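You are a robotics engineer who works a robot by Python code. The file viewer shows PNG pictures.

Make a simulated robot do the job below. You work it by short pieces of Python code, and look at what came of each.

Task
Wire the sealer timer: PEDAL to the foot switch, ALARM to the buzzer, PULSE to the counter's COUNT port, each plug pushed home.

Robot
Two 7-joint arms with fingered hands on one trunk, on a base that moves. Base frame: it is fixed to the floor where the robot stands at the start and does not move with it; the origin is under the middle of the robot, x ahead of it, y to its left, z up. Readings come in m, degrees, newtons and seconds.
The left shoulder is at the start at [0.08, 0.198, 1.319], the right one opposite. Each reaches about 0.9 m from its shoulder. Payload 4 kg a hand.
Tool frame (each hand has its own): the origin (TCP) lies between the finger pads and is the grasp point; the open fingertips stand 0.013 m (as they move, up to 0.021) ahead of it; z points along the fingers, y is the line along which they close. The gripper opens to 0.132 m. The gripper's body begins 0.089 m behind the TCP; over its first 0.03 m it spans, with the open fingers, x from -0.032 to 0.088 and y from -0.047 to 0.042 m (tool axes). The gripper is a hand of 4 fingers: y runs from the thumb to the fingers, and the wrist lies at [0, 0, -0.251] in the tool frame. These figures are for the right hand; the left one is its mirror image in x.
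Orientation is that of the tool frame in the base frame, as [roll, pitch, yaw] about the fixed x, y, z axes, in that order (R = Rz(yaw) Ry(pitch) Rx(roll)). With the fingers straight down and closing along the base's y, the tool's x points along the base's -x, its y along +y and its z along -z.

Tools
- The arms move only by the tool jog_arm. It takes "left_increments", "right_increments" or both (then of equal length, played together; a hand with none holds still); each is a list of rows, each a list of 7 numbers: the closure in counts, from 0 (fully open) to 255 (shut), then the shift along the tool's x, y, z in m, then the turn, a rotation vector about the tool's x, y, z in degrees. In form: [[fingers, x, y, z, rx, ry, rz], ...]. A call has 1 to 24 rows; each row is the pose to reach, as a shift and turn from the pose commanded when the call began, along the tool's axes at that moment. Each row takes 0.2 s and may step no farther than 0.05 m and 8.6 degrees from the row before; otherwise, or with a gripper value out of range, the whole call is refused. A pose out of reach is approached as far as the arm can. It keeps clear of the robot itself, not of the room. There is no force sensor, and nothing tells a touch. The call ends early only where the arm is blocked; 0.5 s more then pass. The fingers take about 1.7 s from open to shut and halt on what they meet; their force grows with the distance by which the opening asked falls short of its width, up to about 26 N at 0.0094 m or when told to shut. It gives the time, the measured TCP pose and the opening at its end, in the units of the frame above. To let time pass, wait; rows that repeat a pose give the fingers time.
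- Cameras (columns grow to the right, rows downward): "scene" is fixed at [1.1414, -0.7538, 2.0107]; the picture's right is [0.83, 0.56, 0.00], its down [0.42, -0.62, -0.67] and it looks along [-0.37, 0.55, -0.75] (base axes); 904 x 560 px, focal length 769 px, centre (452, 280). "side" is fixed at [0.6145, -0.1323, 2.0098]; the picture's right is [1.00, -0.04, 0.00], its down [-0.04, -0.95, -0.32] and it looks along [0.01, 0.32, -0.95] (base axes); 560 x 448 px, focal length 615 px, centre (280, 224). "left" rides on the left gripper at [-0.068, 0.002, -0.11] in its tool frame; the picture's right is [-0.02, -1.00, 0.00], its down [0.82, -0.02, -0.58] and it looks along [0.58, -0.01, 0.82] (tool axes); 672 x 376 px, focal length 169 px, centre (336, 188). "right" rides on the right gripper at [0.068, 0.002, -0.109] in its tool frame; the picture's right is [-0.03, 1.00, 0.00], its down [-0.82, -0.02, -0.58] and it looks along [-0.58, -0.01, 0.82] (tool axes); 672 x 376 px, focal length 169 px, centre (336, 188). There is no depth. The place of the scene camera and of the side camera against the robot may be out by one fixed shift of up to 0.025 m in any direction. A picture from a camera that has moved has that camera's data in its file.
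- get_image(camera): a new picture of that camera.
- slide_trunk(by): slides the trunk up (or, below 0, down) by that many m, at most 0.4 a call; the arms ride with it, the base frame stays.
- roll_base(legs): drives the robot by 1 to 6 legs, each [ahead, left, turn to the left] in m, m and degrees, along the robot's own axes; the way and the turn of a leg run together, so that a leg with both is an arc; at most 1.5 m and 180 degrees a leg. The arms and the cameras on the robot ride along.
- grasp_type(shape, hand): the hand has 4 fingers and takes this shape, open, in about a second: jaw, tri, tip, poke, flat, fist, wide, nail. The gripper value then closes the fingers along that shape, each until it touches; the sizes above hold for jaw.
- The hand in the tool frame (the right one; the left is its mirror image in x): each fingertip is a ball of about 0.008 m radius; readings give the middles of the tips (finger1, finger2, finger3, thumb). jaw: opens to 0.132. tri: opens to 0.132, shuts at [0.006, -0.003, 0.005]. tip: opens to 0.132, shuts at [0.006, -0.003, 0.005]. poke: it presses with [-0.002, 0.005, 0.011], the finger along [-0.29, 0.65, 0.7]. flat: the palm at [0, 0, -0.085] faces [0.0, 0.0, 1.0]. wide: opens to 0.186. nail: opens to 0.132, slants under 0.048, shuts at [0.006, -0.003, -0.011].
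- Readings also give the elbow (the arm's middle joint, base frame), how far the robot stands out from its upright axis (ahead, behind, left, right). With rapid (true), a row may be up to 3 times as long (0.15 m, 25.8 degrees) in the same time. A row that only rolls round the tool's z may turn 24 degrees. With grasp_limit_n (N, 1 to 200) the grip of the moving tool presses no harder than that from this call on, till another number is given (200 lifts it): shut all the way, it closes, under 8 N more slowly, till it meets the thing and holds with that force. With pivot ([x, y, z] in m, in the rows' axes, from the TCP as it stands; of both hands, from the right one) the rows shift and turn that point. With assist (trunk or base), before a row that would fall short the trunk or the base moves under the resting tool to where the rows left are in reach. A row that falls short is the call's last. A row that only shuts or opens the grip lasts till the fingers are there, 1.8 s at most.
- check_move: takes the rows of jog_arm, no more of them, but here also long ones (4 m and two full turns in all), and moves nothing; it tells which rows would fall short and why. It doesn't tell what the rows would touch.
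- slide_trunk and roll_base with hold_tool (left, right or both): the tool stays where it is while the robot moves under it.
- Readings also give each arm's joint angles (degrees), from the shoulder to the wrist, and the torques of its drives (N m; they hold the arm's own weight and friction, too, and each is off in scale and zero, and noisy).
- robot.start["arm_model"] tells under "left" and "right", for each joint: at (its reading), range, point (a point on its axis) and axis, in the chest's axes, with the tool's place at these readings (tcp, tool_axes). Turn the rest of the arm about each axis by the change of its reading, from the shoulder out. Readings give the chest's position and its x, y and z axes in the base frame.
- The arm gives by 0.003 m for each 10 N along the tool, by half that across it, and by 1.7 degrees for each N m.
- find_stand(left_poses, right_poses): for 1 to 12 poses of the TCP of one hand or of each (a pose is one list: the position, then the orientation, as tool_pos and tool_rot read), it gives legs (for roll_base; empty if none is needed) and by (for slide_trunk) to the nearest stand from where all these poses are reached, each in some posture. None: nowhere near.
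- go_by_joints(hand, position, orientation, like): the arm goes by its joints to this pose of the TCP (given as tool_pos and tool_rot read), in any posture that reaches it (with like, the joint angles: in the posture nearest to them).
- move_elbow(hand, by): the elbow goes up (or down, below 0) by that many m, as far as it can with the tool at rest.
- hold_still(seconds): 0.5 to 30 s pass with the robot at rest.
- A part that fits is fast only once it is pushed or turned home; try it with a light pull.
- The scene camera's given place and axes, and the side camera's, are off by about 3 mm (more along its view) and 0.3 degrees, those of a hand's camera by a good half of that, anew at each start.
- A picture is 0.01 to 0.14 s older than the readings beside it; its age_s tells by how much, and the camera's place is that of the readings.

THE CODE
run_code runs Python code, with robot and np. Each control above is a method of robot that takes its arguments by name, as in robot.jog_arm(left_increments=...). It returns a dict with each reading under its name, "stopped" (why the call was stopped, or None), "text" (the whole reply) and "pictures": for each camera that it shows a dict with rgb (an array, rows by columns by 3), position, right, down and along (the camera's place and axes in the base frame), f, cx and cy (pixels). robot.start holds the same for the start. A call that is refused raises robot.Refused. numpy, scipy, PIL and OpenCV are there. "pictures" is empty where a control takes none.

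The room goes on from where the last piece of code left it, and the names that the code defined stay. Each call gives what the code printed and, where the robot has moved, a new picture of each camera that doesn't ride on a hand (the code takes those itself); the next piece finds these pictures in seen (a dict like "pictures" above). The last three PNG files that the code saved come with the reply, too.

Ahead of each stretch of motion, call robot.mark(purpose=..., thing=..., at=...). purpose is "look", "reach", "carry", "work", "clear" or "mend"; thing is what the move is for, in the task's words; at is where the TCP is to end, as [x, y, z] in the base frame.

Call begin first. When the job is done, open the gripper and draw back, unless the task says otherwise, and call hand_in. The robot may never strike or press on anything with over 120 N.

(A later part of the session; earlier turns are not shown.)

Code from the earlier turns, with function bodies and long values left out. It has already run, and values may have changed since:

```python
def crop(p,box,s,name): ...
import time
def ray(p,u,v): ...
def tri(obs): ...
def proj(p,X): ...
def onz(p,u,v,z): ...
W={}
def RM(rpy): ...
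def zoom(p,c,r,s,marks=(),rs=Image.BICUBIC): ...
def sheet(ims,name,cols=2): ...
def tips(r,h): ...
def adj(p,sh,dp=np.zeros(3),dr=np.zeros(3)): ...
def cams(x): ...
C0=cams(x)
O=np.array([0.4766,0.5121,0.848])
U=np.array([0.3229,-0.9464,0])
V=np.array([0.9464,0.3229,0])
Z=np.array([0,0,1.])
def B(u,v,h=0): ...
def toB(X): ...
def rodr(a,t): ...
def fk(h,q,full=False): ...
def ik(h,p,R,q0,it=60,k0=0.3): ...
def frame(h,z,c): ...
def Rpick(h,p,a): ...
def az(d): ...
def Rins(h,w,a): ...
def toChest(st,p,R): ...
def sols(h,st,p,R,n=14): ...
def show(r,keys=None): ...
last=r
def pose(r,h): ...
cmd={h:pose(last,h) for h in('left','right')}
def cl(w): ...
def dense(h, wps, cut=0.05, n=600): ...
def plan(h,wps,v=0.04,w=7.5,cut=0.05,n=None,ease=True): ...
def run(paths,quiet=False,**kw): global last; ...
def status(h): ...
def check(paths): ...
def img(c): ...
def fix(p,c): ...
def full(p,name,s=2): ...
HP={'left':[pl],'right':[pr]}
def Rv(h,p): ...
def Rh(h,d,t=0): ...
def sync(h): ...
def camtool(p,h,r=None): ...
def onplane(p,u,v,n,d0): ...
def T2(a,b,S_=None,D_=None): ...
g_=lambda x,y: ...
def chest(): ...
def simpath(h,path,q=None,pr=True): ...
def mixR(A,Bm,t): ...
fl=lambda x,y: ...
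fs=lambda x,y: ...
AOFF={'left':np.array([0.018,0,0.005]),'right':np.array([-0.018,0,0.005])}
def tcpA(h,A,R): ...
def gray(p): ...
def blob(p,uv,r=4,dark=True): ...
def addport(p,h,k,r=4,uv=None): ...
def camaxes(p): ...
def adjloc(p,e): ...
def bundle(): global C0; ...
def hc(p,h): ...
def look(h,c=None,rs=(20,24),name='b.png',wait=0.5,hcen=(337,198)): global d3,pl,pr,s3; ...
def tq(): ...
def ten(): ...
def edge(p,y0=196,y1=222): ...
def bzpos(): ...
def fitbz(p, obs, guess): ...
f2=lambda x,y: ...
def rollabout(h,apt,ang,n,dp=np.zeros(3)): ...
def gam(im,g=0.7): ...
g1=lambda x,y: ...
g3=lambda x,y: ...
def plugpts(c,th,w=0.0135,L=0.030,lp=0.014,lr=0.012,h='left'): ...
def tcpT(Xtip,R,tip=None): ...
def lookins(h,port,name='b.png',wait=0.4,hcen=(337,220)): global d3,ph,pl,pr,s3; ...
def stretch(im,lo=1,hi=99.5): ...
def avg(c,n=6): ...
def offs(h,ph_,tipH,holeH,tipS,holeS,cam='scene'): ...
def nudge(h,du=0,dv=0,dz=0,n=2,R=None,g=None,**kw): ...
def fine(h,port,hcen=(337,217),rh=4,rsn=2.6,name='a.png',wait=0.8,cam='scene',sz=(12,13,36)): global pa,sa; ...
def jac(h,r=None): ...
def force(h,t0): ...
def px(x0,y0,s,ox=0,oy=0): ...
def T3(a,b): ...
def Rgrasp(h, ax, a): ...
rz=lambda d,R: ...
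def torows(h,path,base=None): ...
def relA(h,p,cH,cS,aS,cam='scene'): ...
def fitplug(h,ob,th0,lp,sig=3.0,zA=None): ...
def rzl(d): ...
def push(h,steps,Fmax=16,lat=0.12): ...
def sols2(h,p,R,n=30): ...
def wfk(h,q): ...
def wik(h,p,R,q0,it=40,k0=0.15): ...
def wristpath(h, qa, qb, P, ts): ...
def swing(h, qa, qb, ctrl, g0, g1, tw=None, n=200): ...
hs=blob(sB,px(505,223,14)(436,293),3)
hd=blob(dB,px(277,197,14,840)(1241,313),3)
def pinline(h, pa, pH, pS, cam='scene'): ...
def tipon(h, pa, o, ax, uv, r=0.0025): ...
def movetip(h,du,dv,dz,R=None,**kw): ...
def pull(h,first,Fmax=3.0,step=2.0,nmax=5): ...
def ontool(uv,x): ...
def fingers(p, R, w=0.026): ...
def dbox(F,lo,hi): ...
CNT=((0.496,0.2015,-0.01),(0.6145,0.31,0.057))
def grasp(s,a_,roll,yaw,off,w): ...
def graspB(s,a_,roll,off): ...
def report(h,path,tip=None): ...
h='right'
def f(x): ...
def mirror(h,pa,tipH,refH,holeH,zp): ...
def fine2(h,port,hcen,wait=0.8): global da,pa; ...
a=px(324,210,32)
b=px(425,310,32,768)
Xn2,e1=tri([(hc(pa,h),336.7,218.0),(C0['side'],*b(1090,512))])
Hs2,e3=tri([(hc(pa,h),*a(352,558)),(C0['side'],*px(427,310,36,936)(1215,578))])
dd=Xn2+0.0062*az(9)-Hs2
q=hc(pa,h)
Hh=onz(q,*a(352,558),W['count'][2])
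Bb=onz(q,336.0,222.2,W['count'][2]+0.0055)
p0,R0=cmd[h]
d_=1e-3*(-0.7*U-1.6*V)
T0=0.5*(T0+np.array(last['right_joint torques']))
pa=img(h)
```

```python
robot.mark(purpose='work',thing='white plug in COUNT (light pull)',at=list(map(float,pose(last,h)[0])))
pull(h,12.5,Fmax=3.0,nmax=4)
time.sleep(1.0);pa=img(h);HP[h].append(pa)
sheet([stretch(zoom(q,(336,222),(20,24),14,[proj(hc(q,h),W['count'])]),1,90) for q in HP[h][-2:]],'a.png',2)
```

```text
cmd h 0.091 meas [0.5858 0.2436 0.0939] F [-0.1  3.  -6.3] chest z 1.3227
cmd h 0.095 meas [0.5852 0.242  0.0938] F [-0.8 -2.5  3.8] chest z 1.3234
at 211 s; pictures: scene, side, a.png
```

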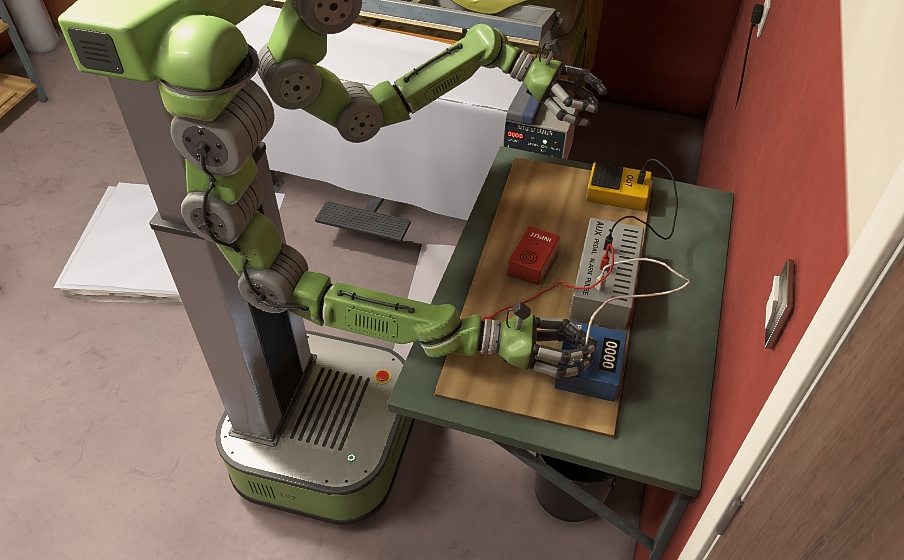

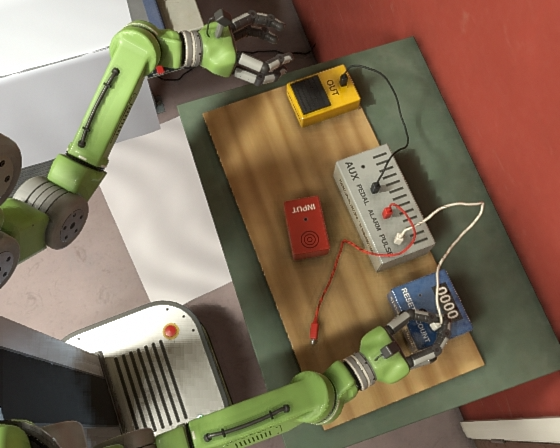

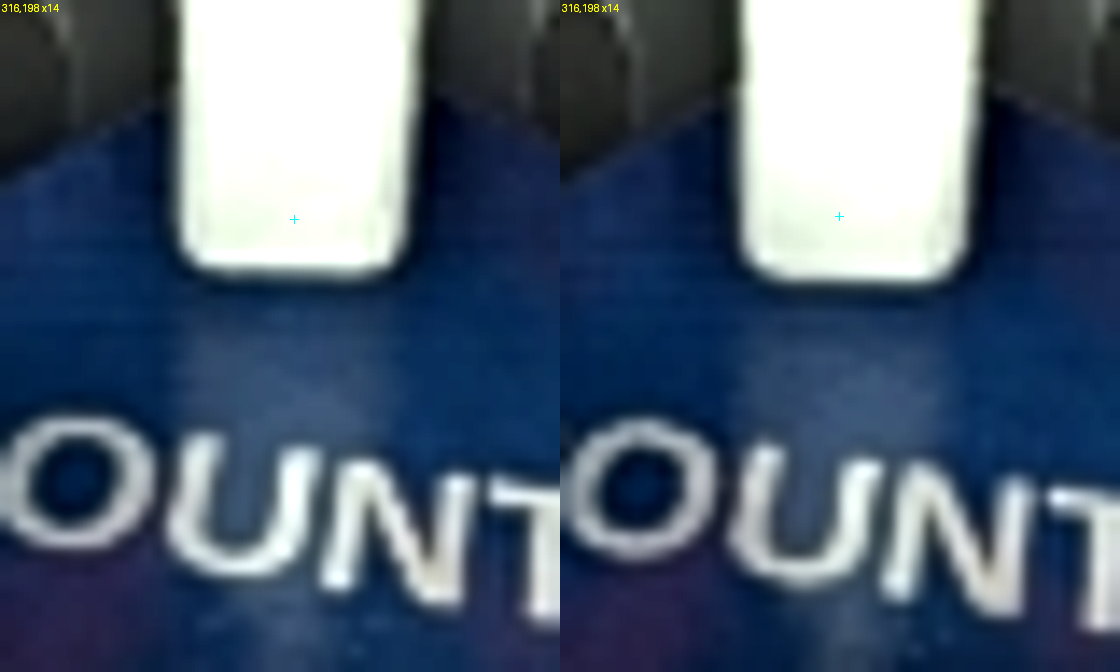

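```python
p0,R0=cmd[h];g=cl(0.028);p1=p0-0.002*Z
robot.mark(purpose='clear',thing='white plug in COUNT',at=list(map(float,p1-0.04*R0[:,2])))
run({h:[(p1,R0,255),(p1,R0,g)]})
time.sleep(0.5);pr=img(h);s3=img('scene');d3=img('side')
c=B(0.5085,0.0486,0.007)
sheet([zoom(s3,proj(C0['scene'],c),(24,24),18,[proj(C0['scene'],c)]),zoom(d3,proj(C0['side'],c),(24,24),18,[proj(C0['side'],c)])],'a.png',2)
sheet([zoom(pr,(337,150),(90,90),5),zoom(d3,proj(C0['side'],W['count']+0.05*Z),(45,45),10)],'b.png',2)
```

```text
right t 212.6 B [0.584  0.242  0.0924] err mm(uvz) [-1.7  0.4 -0.6] rot err [ 0.2  0.2 -0. ] w 0.0288 q [2.1, -13.3, 20.6, 82.4, 74.1, -13.0, 18.9]
at 213 s; pictures: scene, side, a.png, b.png
```

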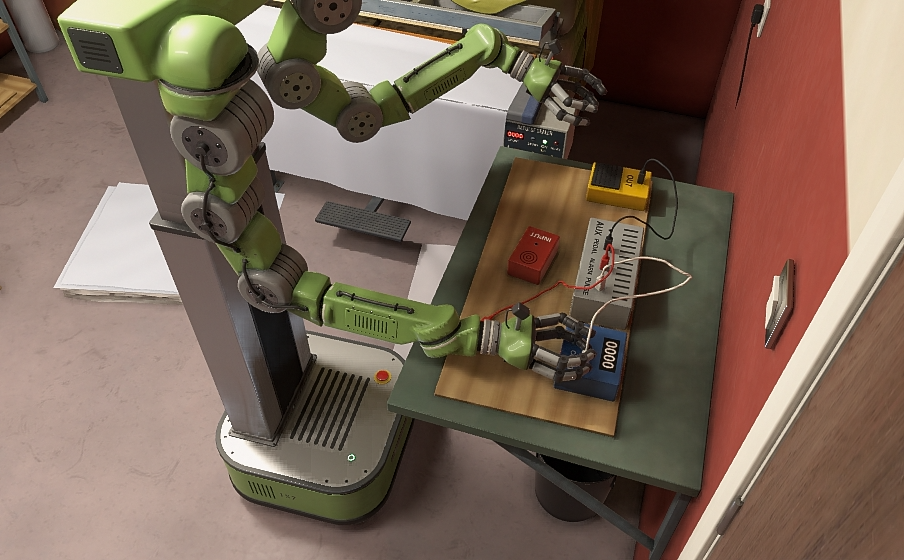

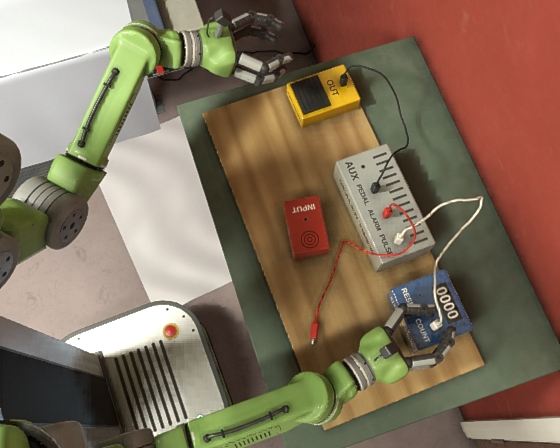

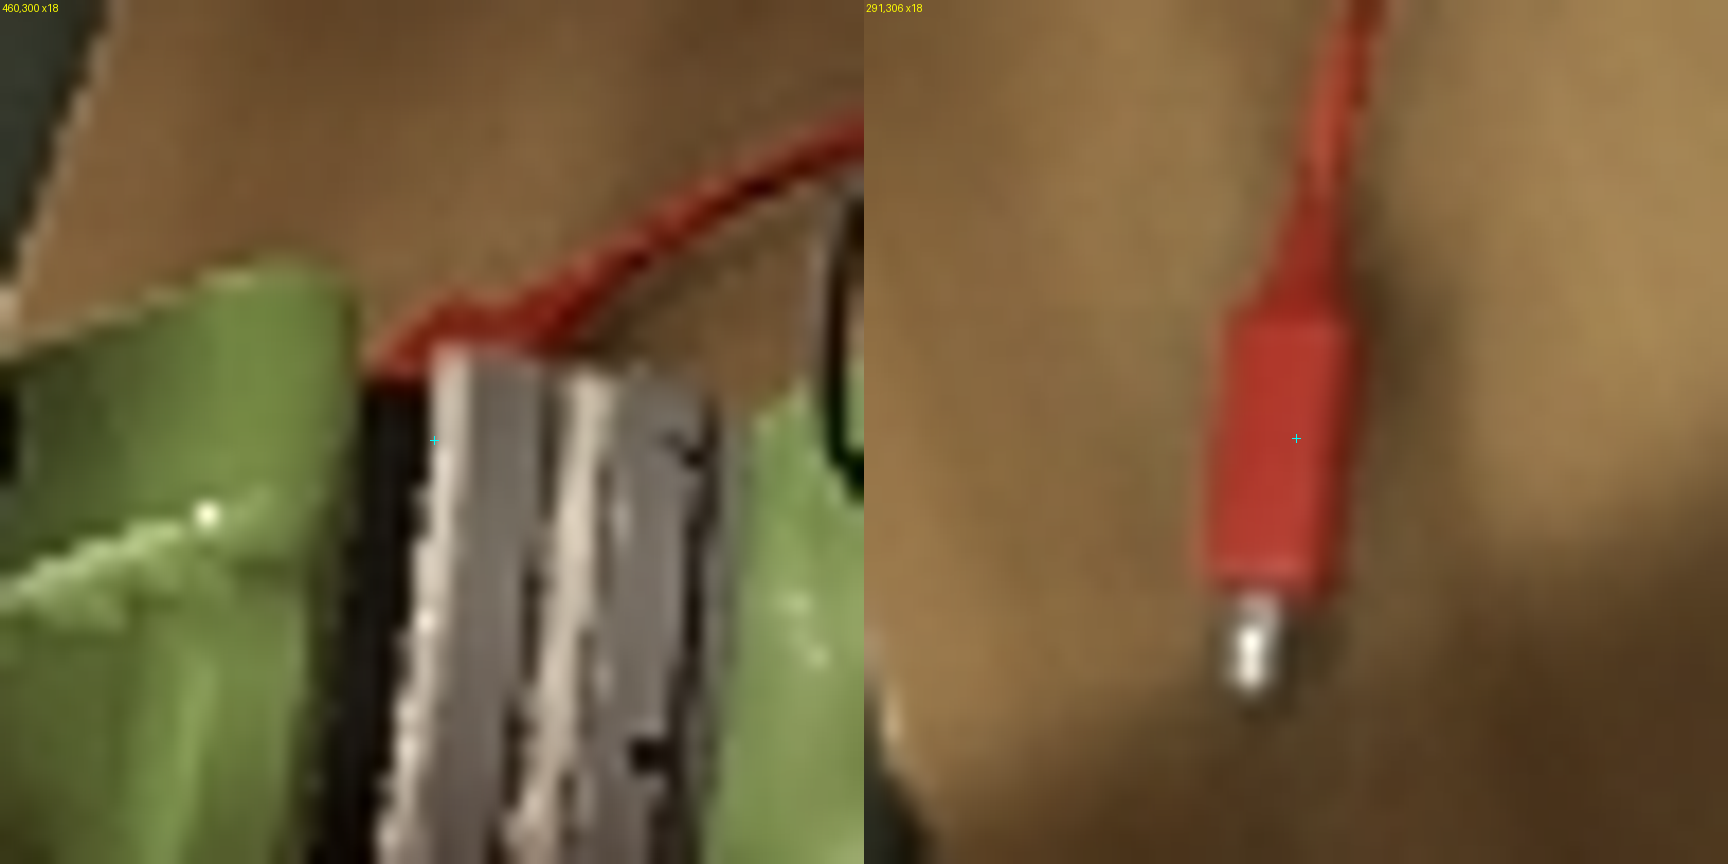

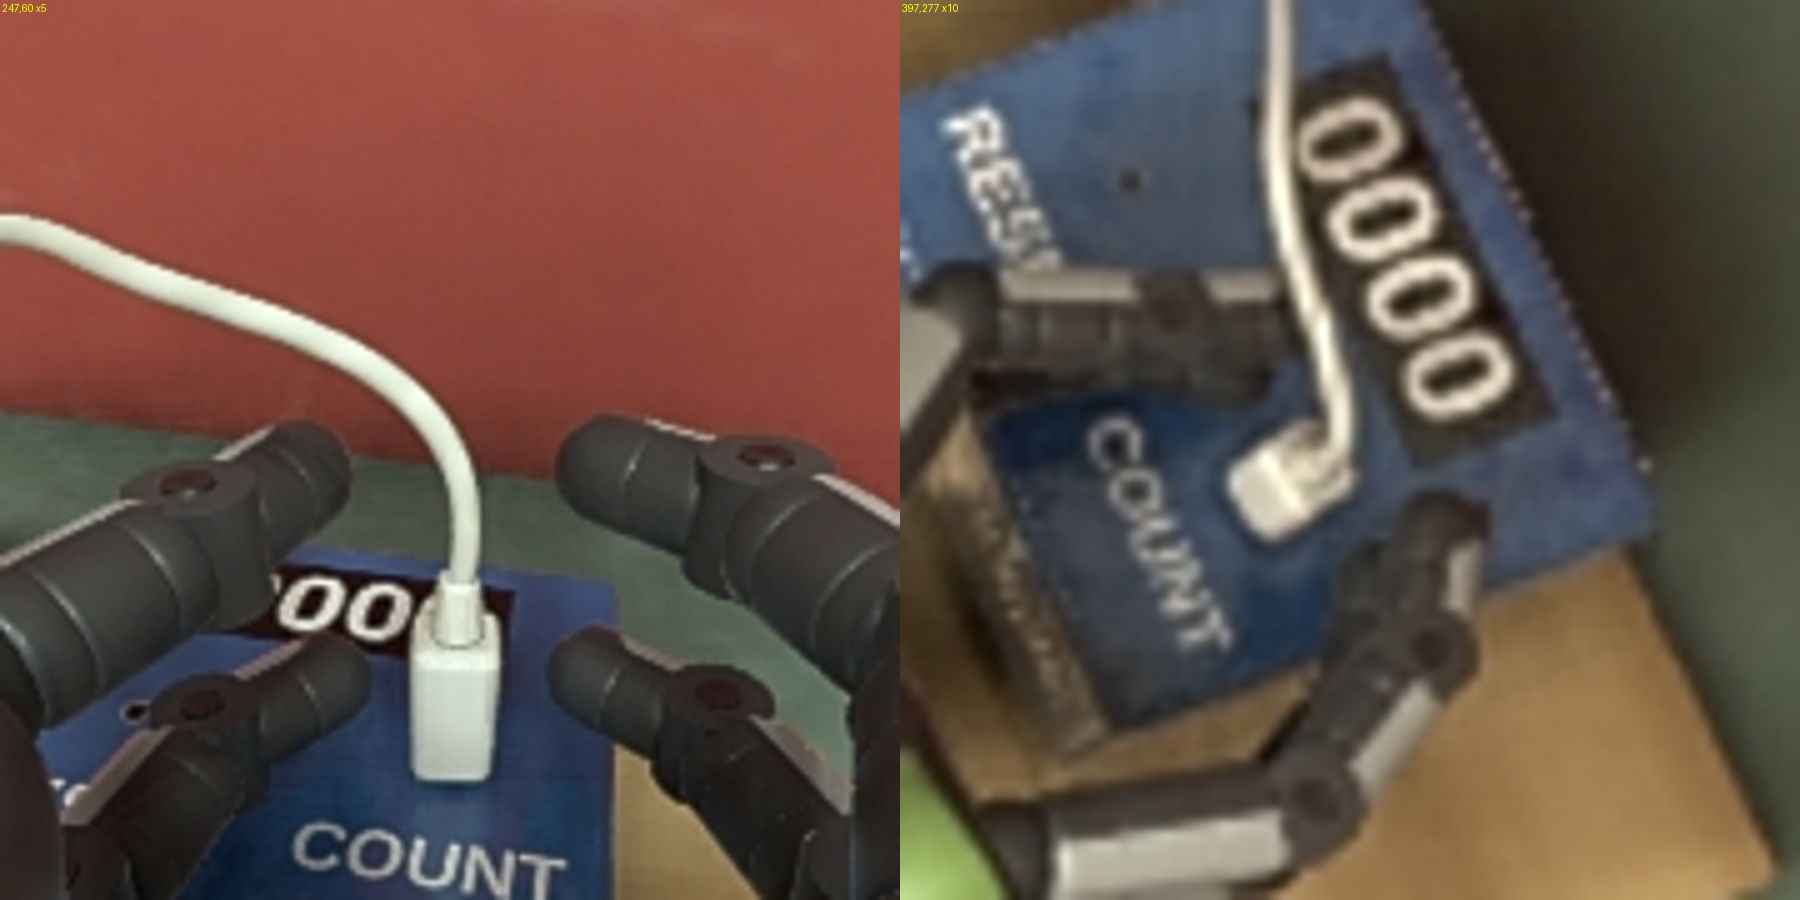

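```python
b=px(291,306,18,864);zt=B(0,0,0.0132)[2]
Xf=onz(C0['side'],*b(1264,585),zt-0.001);Xr=onz(C0['side'],*b(1289,315),zt+0.001);Xt=onz(C0['side'],*b(1249,695),B(0,0,0.005)[2])
print(np.round(toB(Xf),4),np.round(toB(Xr),4),np.round(toB(Xt),4),np.linalg.norm(Xf-Xr))
axr=Xf-Xr;axr/=np.linalg.norm(axr);Cr=0.5*(Xf+Xr)-0.0066*Z;print(np.round(toB(Cr),4),np.round([axr@U,axr@V,axr[2]],3))
Rr=Rgrasp(h,axr,4);Pr=tcpA(h,Cr-0.007*axr+0.0015*Z,Rr);Prh=Pr+0.03*Z
p0,R0=cmd[h];g=cl(0.026)
path=plan(h,[(p0-0.04*R0[:,2]+0.003*Z,R0,cl(0.028)),(B(0.57,0.155,0.12),mixR(R0,Rr,0.35),g),(B(0.515,0.08,0.09),mixR(R0,Rr,0.85),g),(Prh,Rr,g)],cut=0.04,w=7.5,v=0.035)
report(h,path);c=robot.check_move(right_increments=torows(h,path));print(c['text'][:100])
print(min(dbox(fingers(p,R,0.028),*CNT) for p,R,_ in path))
```

```text
[0.5217 0.0392 0.0122] [0.4973 0.0519 0.0142] [0.5308 0.0343 0.005 ] 0.027628977569140345
[0.5095 0.0455 0.0066] [ 0.886 -0.458 -0.072]
[0.588 0.226 0.095]  wrist [ 0.63 -0.02  0.11] [  3 -16  21  84  73 -14  20] elb [ 0.61 -0.33  0.15]
[0.59  0.197 0.101]  wrist [ 0.63 -0.05  0.13] [  5 -26  32  85  64 -19  30] elb [ 0.61 -0.35  0.16]
[0.585 0.187 0.105]  wrist [ 0.64 -0.05  0.16] [  6 -33  44  83  53 -28  43] elb [ 0.61 -0.36  0.18]
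[0.581 0.178 0.11 ]  wrist [ 0.64 -0.05  0.19] [  6 -37  50  84  47 -39  51] elb [ 0.61 -0.36  0.19]
[0.576 0.168 0.114]  wrist [ 0.64 -0.05  0.22] [  7 -38  55  85  45 -50  58] elb [ 0.61 -0.35  0.19]
[0.571 0.158 0.118]  wrist [ 0.64 -0.04  0.25] [  6 -39  59  86  44 -62  63] elb [ 0.61 -0.35  0.2 ]
[0.565 0.148 0.117]  wrist [ 0.64 -0.04  0.27] [  5 -39  62  86  43 -72  67] elb [ 0.61 -0.34  0.2 ]
[0.557 0.137 0.113]  wrist [ 0.63 -0.03  0.29] [  3 -38  64  85  43 -81  71] elb [ 0.61 -0.33  0.21]
[0.549 0.126 0.108]  wrist [ 0.62 -0.02  0.3 ] [  1 -37  67  83  43 -91  74] elb [ 0.61 -0.32  0.21]
[0.541 0.115 0.104]  wrist [ 0.6  -0.01  0.31] [  -1  -35   69   80   44 -100   78] elb [ 0.61 -0.3   0.22]
[0.533 0.105 0.1  ]  wrist [0.59 0.   0.32] [  -4  -33   71   76   45 -108   82] elb [ 0.61 -0.29  0.23]
[0.525 0.094 0.095]  wrist [0.57 0.01 0.33] [  -7  -30   74   71   47 -117   85] elb [ 0.61 -0.28  0.23]
[0.517 0.083 0.091]  wrist [0.55 0.03 0.33] [  -9  -28   76   66   49 -124   89] elb [ 0.6  -0.26  0.24]
[0.505 0.072 0.074]  wrist [0.53 0.04 0.32] [ -13  -25   76   59   49 -129   91] elb [ 0.59 -0.25  0.25]
[0.492 0.061 0.051]  wrist [0.5  0.05 0.3 ] [ -16  -21   75   52   49 -131   93] elb [ 0.58 -0.24  0.25]
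[0.487 0.057 0.044]  wrist [0.49 0.06 0.29] [ -17  -19   75   49   49 -132   94] elb [ 0.58 -0.23  0.25]
every row is in reach
right fingertips at the last pose, as now bent (base frame): [[0.712, 0.085, 0
0.010092546487354727
at 213 s; pictures: scene, side
```

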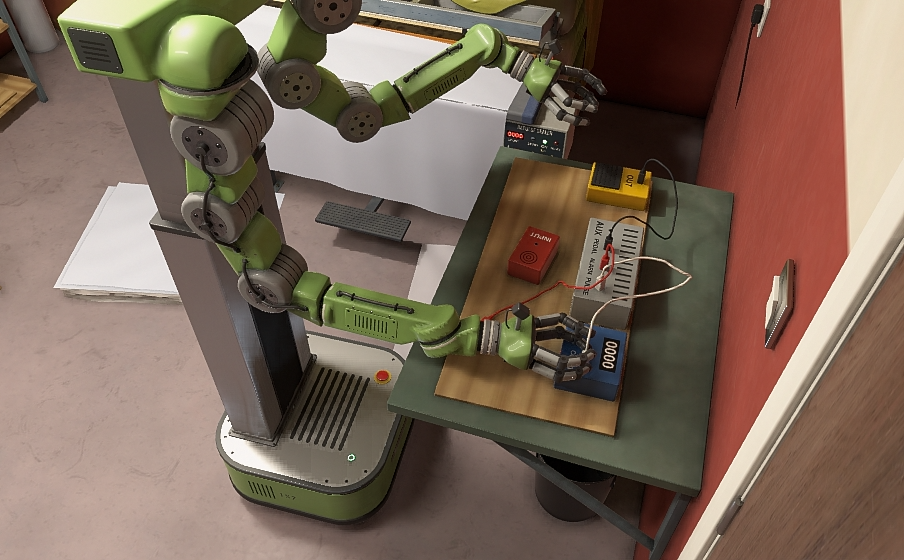

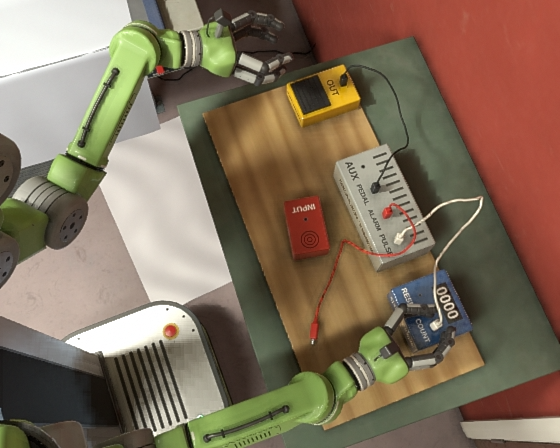

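```python
robot.mark(purpose='reach',thing='red lead, plug for the buzzer',at=list(map(float,Pr)))
run({h:path})
if last['stopped']: sync(h)
look(h,hcen=(337,190),wait=0.6,rs=(20,24))
```

```text
right t 216.3 B [0.4869 0.0574 0.0416] err mm(uvz) [-0.4  0.4 -2.1] rot err [-0.1 -0.2 -0.1] w 0.0275 q [-17.8, -21.5, 79.7, 44.8, 46.3, -128.9, 91.8]
at 216 s; pictures: scene, side, b.png
```

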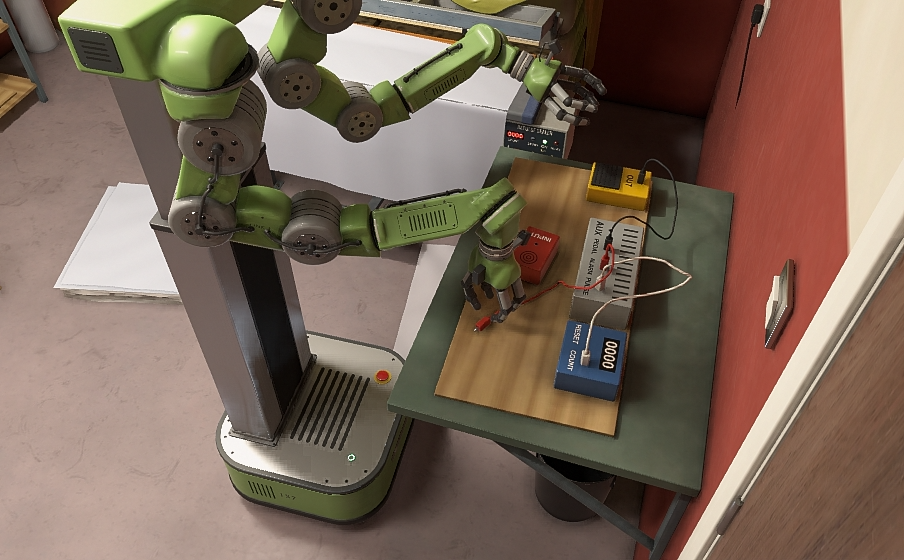

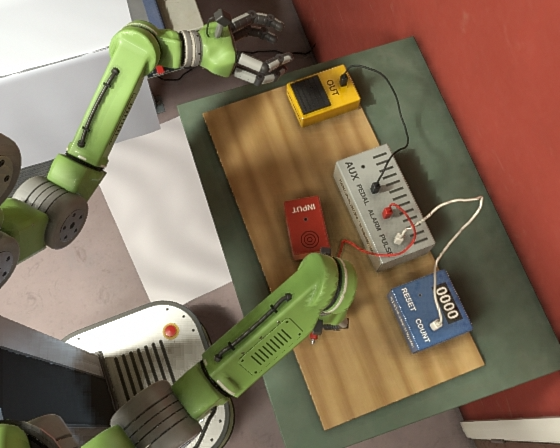

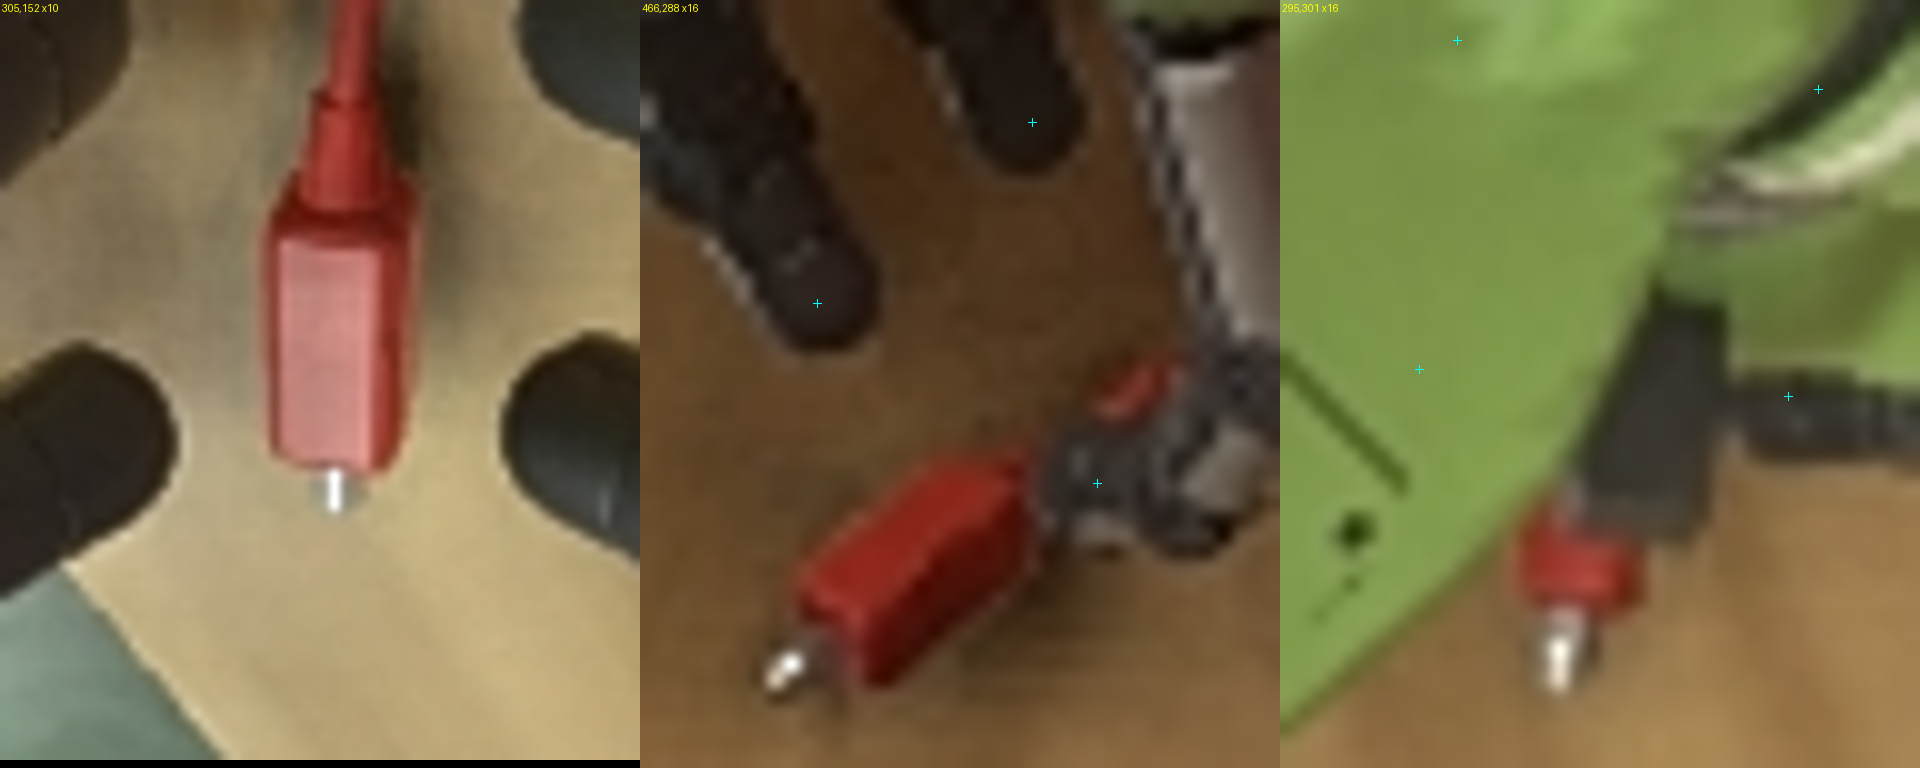

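```python
a=px(305,152,10);b=px(466,288,16,640)
d1=relA(h,pr,a(323,464),b(835,602),b(955,393))
d2=relA(h,pr,a(330,237),b(985,478),b(955,393))
d3_=relA(h,pr,a(334,510),b(775,682),b(955,393))
t,R=pose(last,h);print('top normal check; rel centre',np.round(0.5*(d1+d2),4))
```

```text
plug [0.5207 0.0392 0.0159] A [0.5034 0.0492 0.037 ] res [0.0007 0.0002] plug-A tool [-0.02   -0.0009  0.0212]
plug [0.4978 0.0521 0.0156] A [0.5034 0.0492 0.037 ] res [0.0004 0.0002] plug-A tool [0.0063 0.     0.0214]
plug [0.5304 0.0349 0.0108] A [0.5034 0.0492 0.037 ] res [0.0002 0.0002] plug-A tool [-0.0305 -0.0004  0.0262]
top normal check; rel centre [-0.0068 -0.0005  0.0213]
at 216 s; pictures: none, as the robot has not moved
```

```python
p0,R0=cmd[h];err=pose(last,h)[0]-p0
Rr=Rgrasp(h,axr,6)
A=pose(last,h)[0]+R@AOFF[h]+R@np.array([0,0.0006,0])-0.0275*Z
Pg=tcpA(h,A,Rr)-0.5*err*np.array([1,1,0])
print(np.round(toB(A),4),np.round(toB(Pg),4))
run({h:plan(h,[(Pg,Rr,g)],v=0.015)})
look(h,hcen=(337,200),wait=0.5)
```

```text
[0.5032 0.0497 0.0091] [0.4873 0.0578 0.0135]
right t 217.4 B [0.4873 0.0586 0.0162] err mm(uvz) [0.  0.7 2.7] rot err [-0.2  0.3 -0.2] w 0.028 q [-18.4, -18.7, 74.8, 43.3, 42.8, -125.1, 89.7]
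at 217 s; pictures: scene, side, b.png
```

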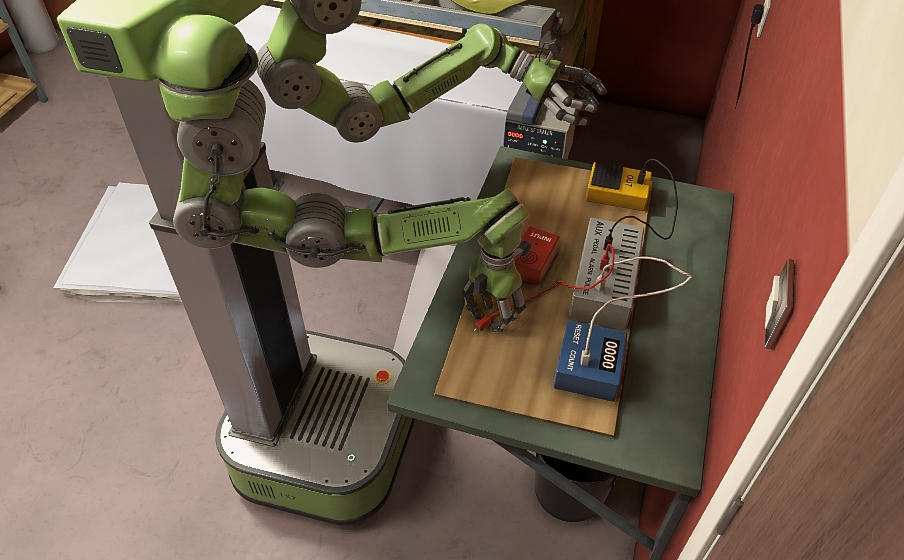

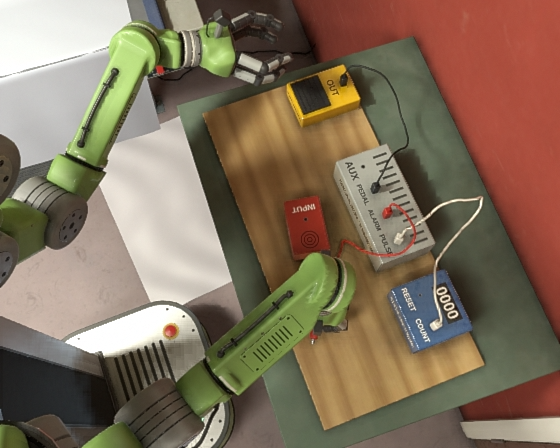

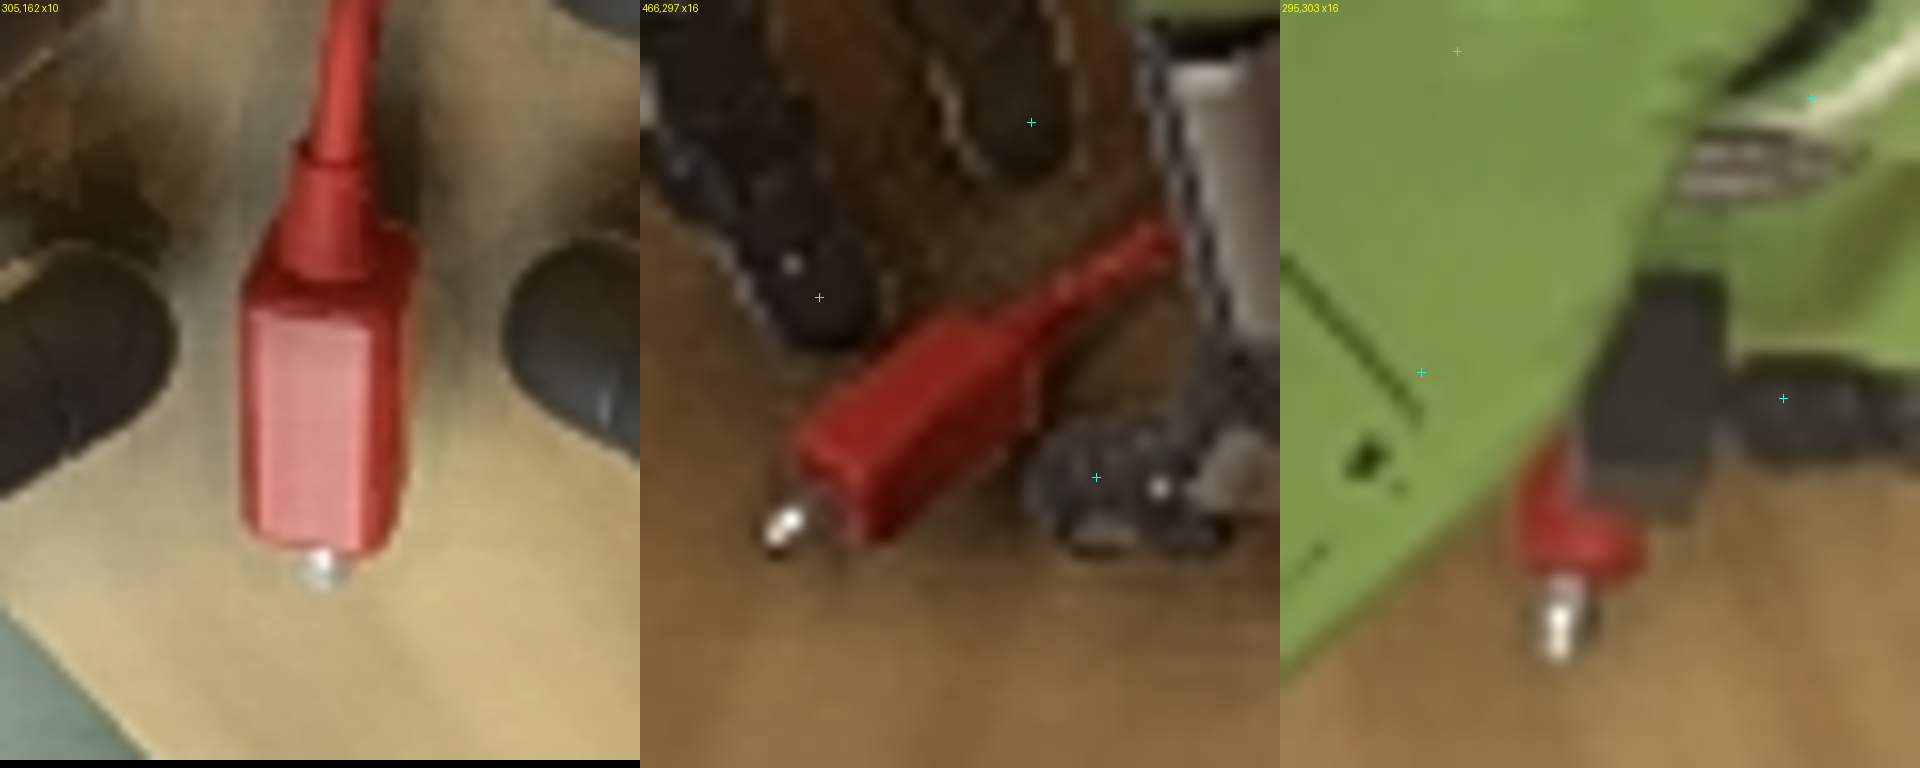

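```python
p0,R0=cmd[h];p1=p0+R0@np.array([-0.0008,-0.0008,0.0])-0.0035*Z
run({h:[(p1,R0,g),(p1,R0,cl(0.022)),(p1,R0,255)]})
look(h,hcen=(337,195),wait=1.0);print(last['right_fingertips'])
```

```text
right t 218.7 B [0.4872 0.0578 0.0125] err mm(uvz) [-0.4  1.   2.5] rot err [-0.1  0.3 -0.3] w 0.0177 q [-18.3, -18.6, 74.3, 43.4, 42.6, -124.6, 89.2]
[[0.0182, 0.0045, 0.0005], [-0.0184, 0.0113, 0.0035], [-0.0177, -0.0116, 0.0019], [0.0178, -0.0095, 0.0018]]
at 219 s; pictures: scene, side, b.png
```

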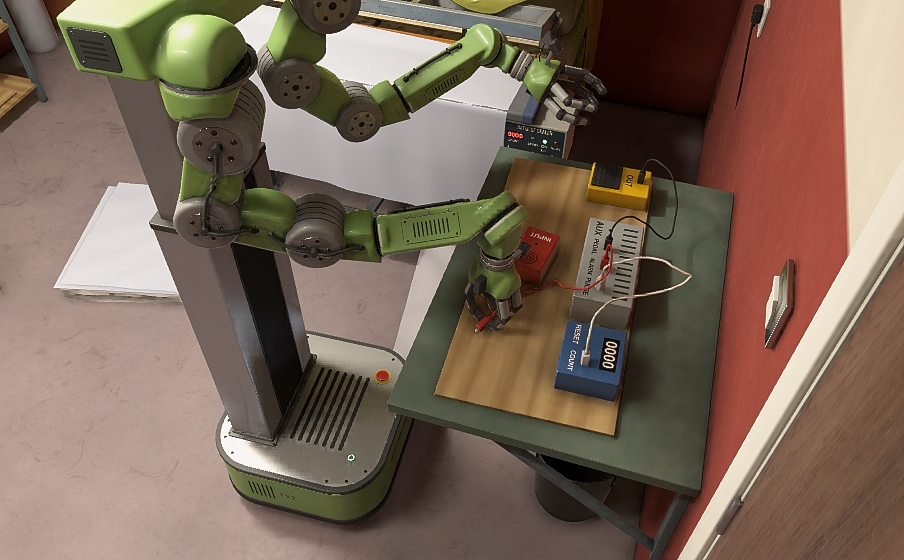

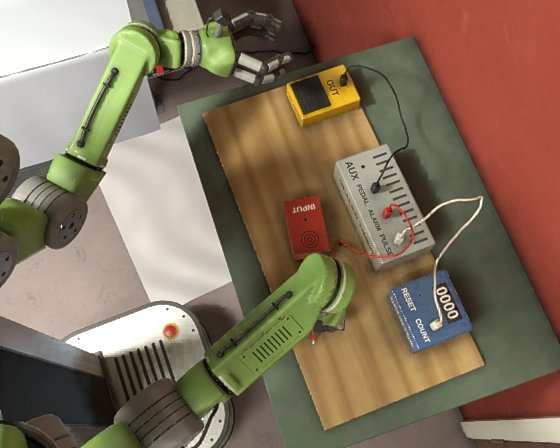

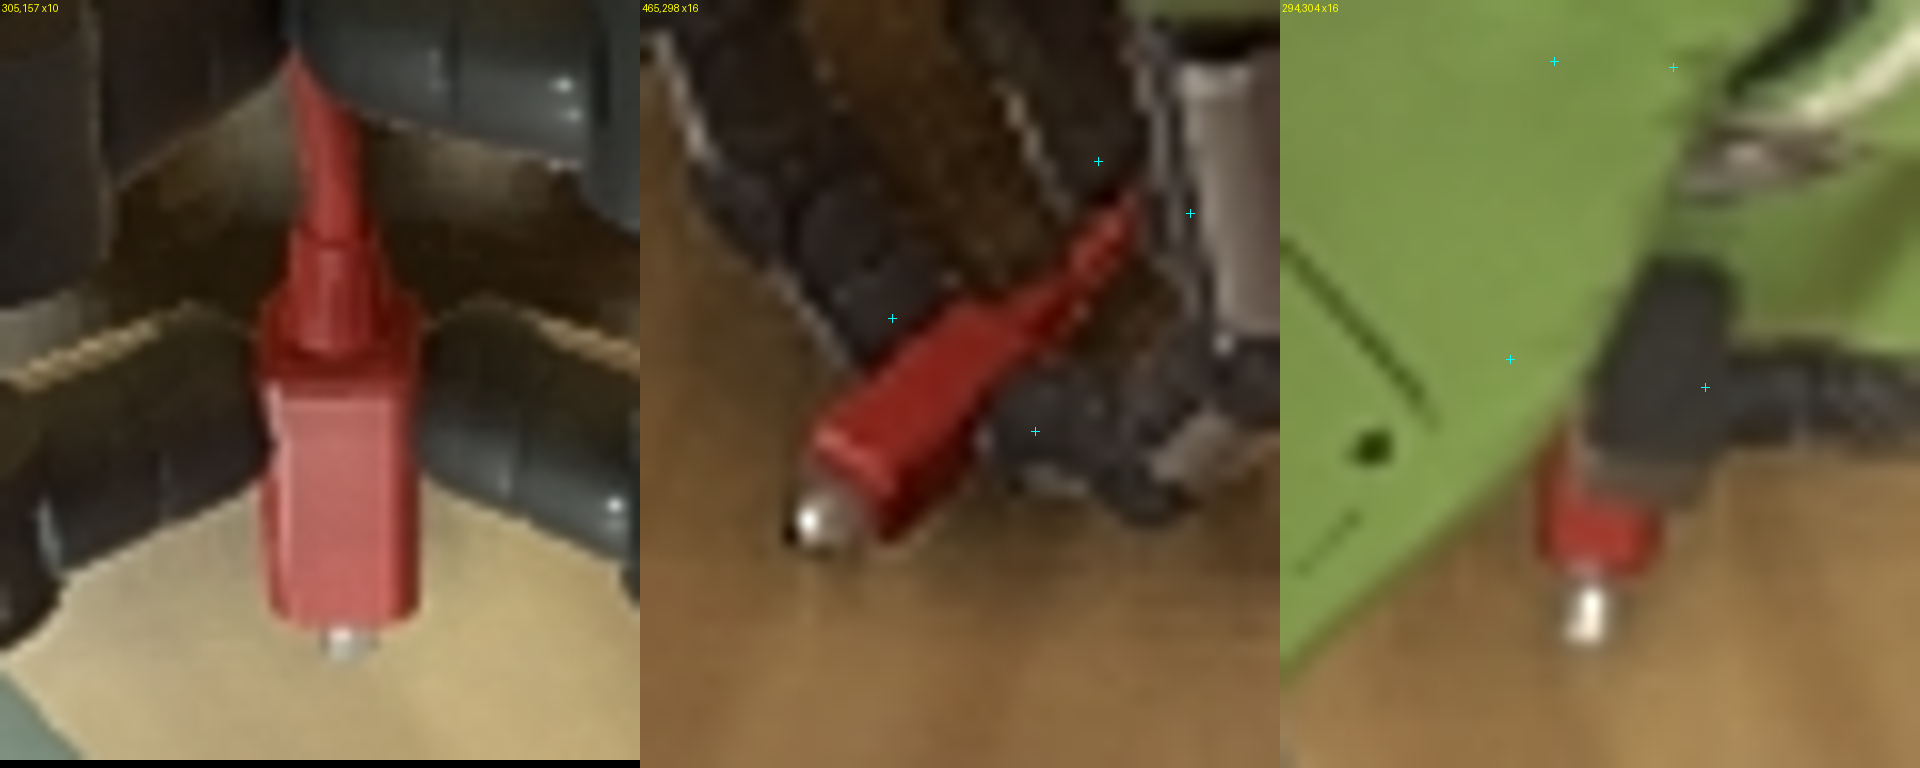

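```python
a=px(305,157,10);b=px(465,298,16,640);t,R=pose(last,h)
Xt,e=tri([(hc(pr,h),*a(346,652)),(C0['scene'],*b(803,533))]);Xf,_=tri([(hc(pr,h),*a(345,624)),(C0['scene'],*b(852,455))]);Xr,_=tri([(hc(pr,h),*a(340,385)),(C0['scene'],*b(995,328))])
print(np.round(R.T@(Xt-t),4),e,np.round(R.T@(Xf-t),4),np.round(R.T@(Xr-t),4))
d=R.T@(Xf-Xr);print('pitch',np.degrees(np.arctan2(d[2],-d[0])),'yaw',np.degrees(np.arctan2(d[1],-d[0])))
tipf,pit=fitplug(h,dict(rt=np.array(a(333,230)),nb=np.array(a(345,626)),tip=np.array(a(346,652))),4,0.0097,zA=0.003)
TIP=0.5*(R.T@(Xt-t)+tipf)
s3=img('scene');d3=img('side')
print('input now',np.round(blob(d3,hd,3)-hd,2),np.round(blob(s3,hs,3)-hs,2))
p0,R0=cmd[h];pa_=p0+0.03*Z
Ri=Rh(h,56,4);Pi=tcpT(W['input']+0.013*Z,Ri)
path=plan(h,[(pa_,R0,255),(B(0.42,0.075,0.105),mixR(R0,Ri,0.4),255),(Pi+0.025*Z-0.012*az(56),mixR(R0,Ri,0.92),255),(Pi,Ri,255)],cut=0.04,w=7,v=0.035)
report(h,path,TIP);c=robot.check_move(right_increments=torows(h,path));print(c['text'][:100])
```

```text
[-0.0487  0.0006  0.0036] [0.000670397858218191, 0.0006703978582181216] [-0.0394  0.0002 -0.002 ] [-0.0131  0.0001 -0.0019]
pitch -0.06357606627025786 yaw 0.33646937823807704
centre [-0.0261  0.0004  0.0039] pitch 4.5 tip [-0.0507  0.0004  0.0058] [ 0.5 -0.3 -0.2  1.  -0.4 -0.6  0.2  0.2]
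input now [-0.04 -0.05] [0.13 0.04]
[0.487 0.057 0.027] [0.532 0.034 0.023] wrist [0.48 0.06 0.28] [ -18  -19   77   43   44 -127   91] elb [ 0.58 -0.23  0.26]
[0.477 0.06  0.05 ] [0.521 0.037 0.042] wrist [0.49 0.05 0.3 ] [ -17  -23   80   47   47 -127   91] elb [ 0.58 -0.24  0.26]
[0.464 0.063 0.062] [0.507 0.041 0.049] wrist [0.5  0.04 0.31] [ -16  -26   80   52   50 -123   89] elb [ 0.59 -0.25  0.26]
[0.452 0.066 0.075] [0.492 0.045 0.056] wrist [0.51 0.03 0.31] [ -15  -29   80   58   52 -119   87] elb [ 0.59 -0.26  0.25]
[0.439 0.07  0.087] [0.477 0.05  0.063] wrist [0.52 0.02 0.32] [ -14  -31   78   63   54 -114   84] elb [ 0.6  -0.27  0.24]
[0.426 0.073 0.099] [0.462 0.054 0.07 ] wrist [0.53 0.01 0.32] [ -13  -33   76   68   56 -109   81] elb [ 0.6  -0.28  0.24]
[0.412 0.077 0.107] [0.445 0.059 0.074] wrist [ 0.54 -0.    0.31] [ -12  -34   73   73   57 -102   78] elb [ 0.6  -0.29  0.23]
[0.398 0.081 0.112] [0.427 0.065 0.074] wrist [ 0.54 -0.01  0.29] [-11 -35  69  77  59 -94  73] elb [ 0.61 -0.3   0.22]
[0.384 0.084 0.116] [0.408 0.071 0.075] wrist [ 0.55 -0.02  0.28] [-11 -35  65  79  60 -86  69] elb [ 0.61 -0.31  0.21]
[0.369 0.088 0.12 ] [0.39  0.077 0.076] wrist [ 0.55 -0.03  0.26] [-12 -35  60  81  63 -78  63] elb [ 0.61 -0.32  0.2 ]
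[0.355 0.091 0.124] [0.371 0.083 0.078] wrist [ 0.54 -0.03  0.24] [-12 -34  56  83  66 -70  57] elb [ 0.61 -0.33  0.19]
[0.341 0.095 0.129] [0.352 0.089 0.08 ] wrist [ 0.54 -0.03  0.21] [-13 -32  51  83  70 -62  49] elb [ 0.61 -0.33  0.19]
[0.327 0.099 0.132] [0.333 0.096 0.083] wrist [ 0.53 -0.04  0.19] [-15 -30  46  83  77 -54  40] elb [ 0.61 -0.33  0.18]
[0.316 0.104 0.118] [0.317 0.104 0.068] wrist [ 0.52 -0.04  0.15] [-16 -24  37  80  89 -47  24] elb [ 0.61 -0.33  0.17]
[0.312 0.106 0.109] [0.312 0.107 0.059] wrist [ 0.52 -0.03  0.13] [-17 -22  32  79  95 -45  17] elb [ 0.61 -0.33  0.16]
every row is in reach
right fingertips at the last pose, as now bent (base frame): [[0.682, 0.252, 0
at 219 s; pictures: scene, side
```

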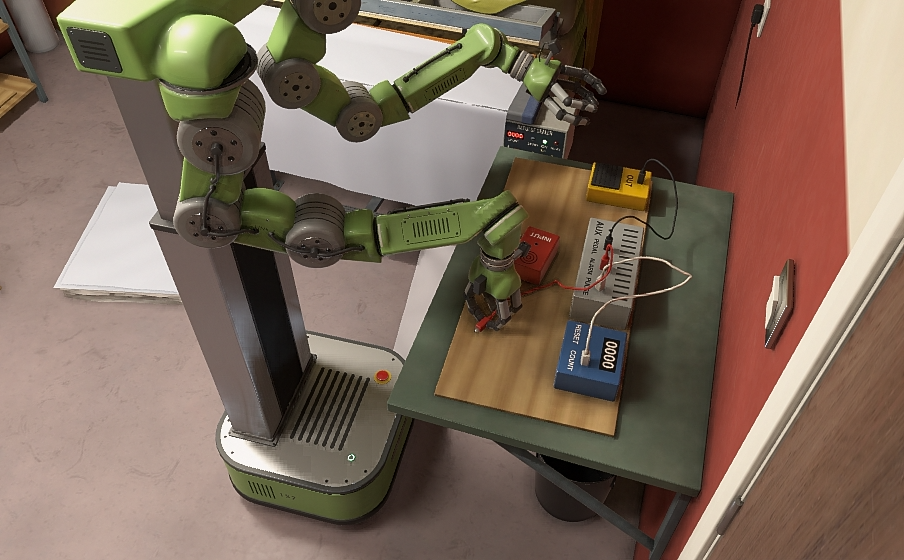

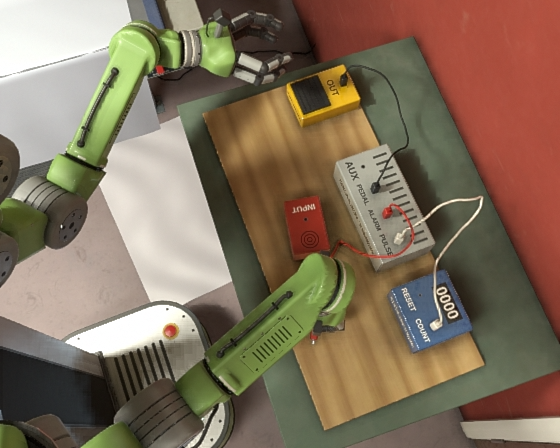

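```python
robot.mark(purpose='carry',thing='red plug to the buzzer INPUT',at=list(map(float,Pi)))
run({h:path})
if last['stopped']: sync(h)
lookins(h,'input',wait=0.8,hcen=(338,218))
```

```text
right t 222.2 B [0.3103 0.1062 0.1107] err mm(uvz) [-2.  -0.   1.3] rot err [ 0.1  0.4 -0.1] w 0.0148 q [-17.2, -25.4, 40.0, 74.6, 96.8, -44.9, 14.9]
tip-port mm [-2.2  0.2 14.4]
at 222 s; pictures: scene, side, b.png
```

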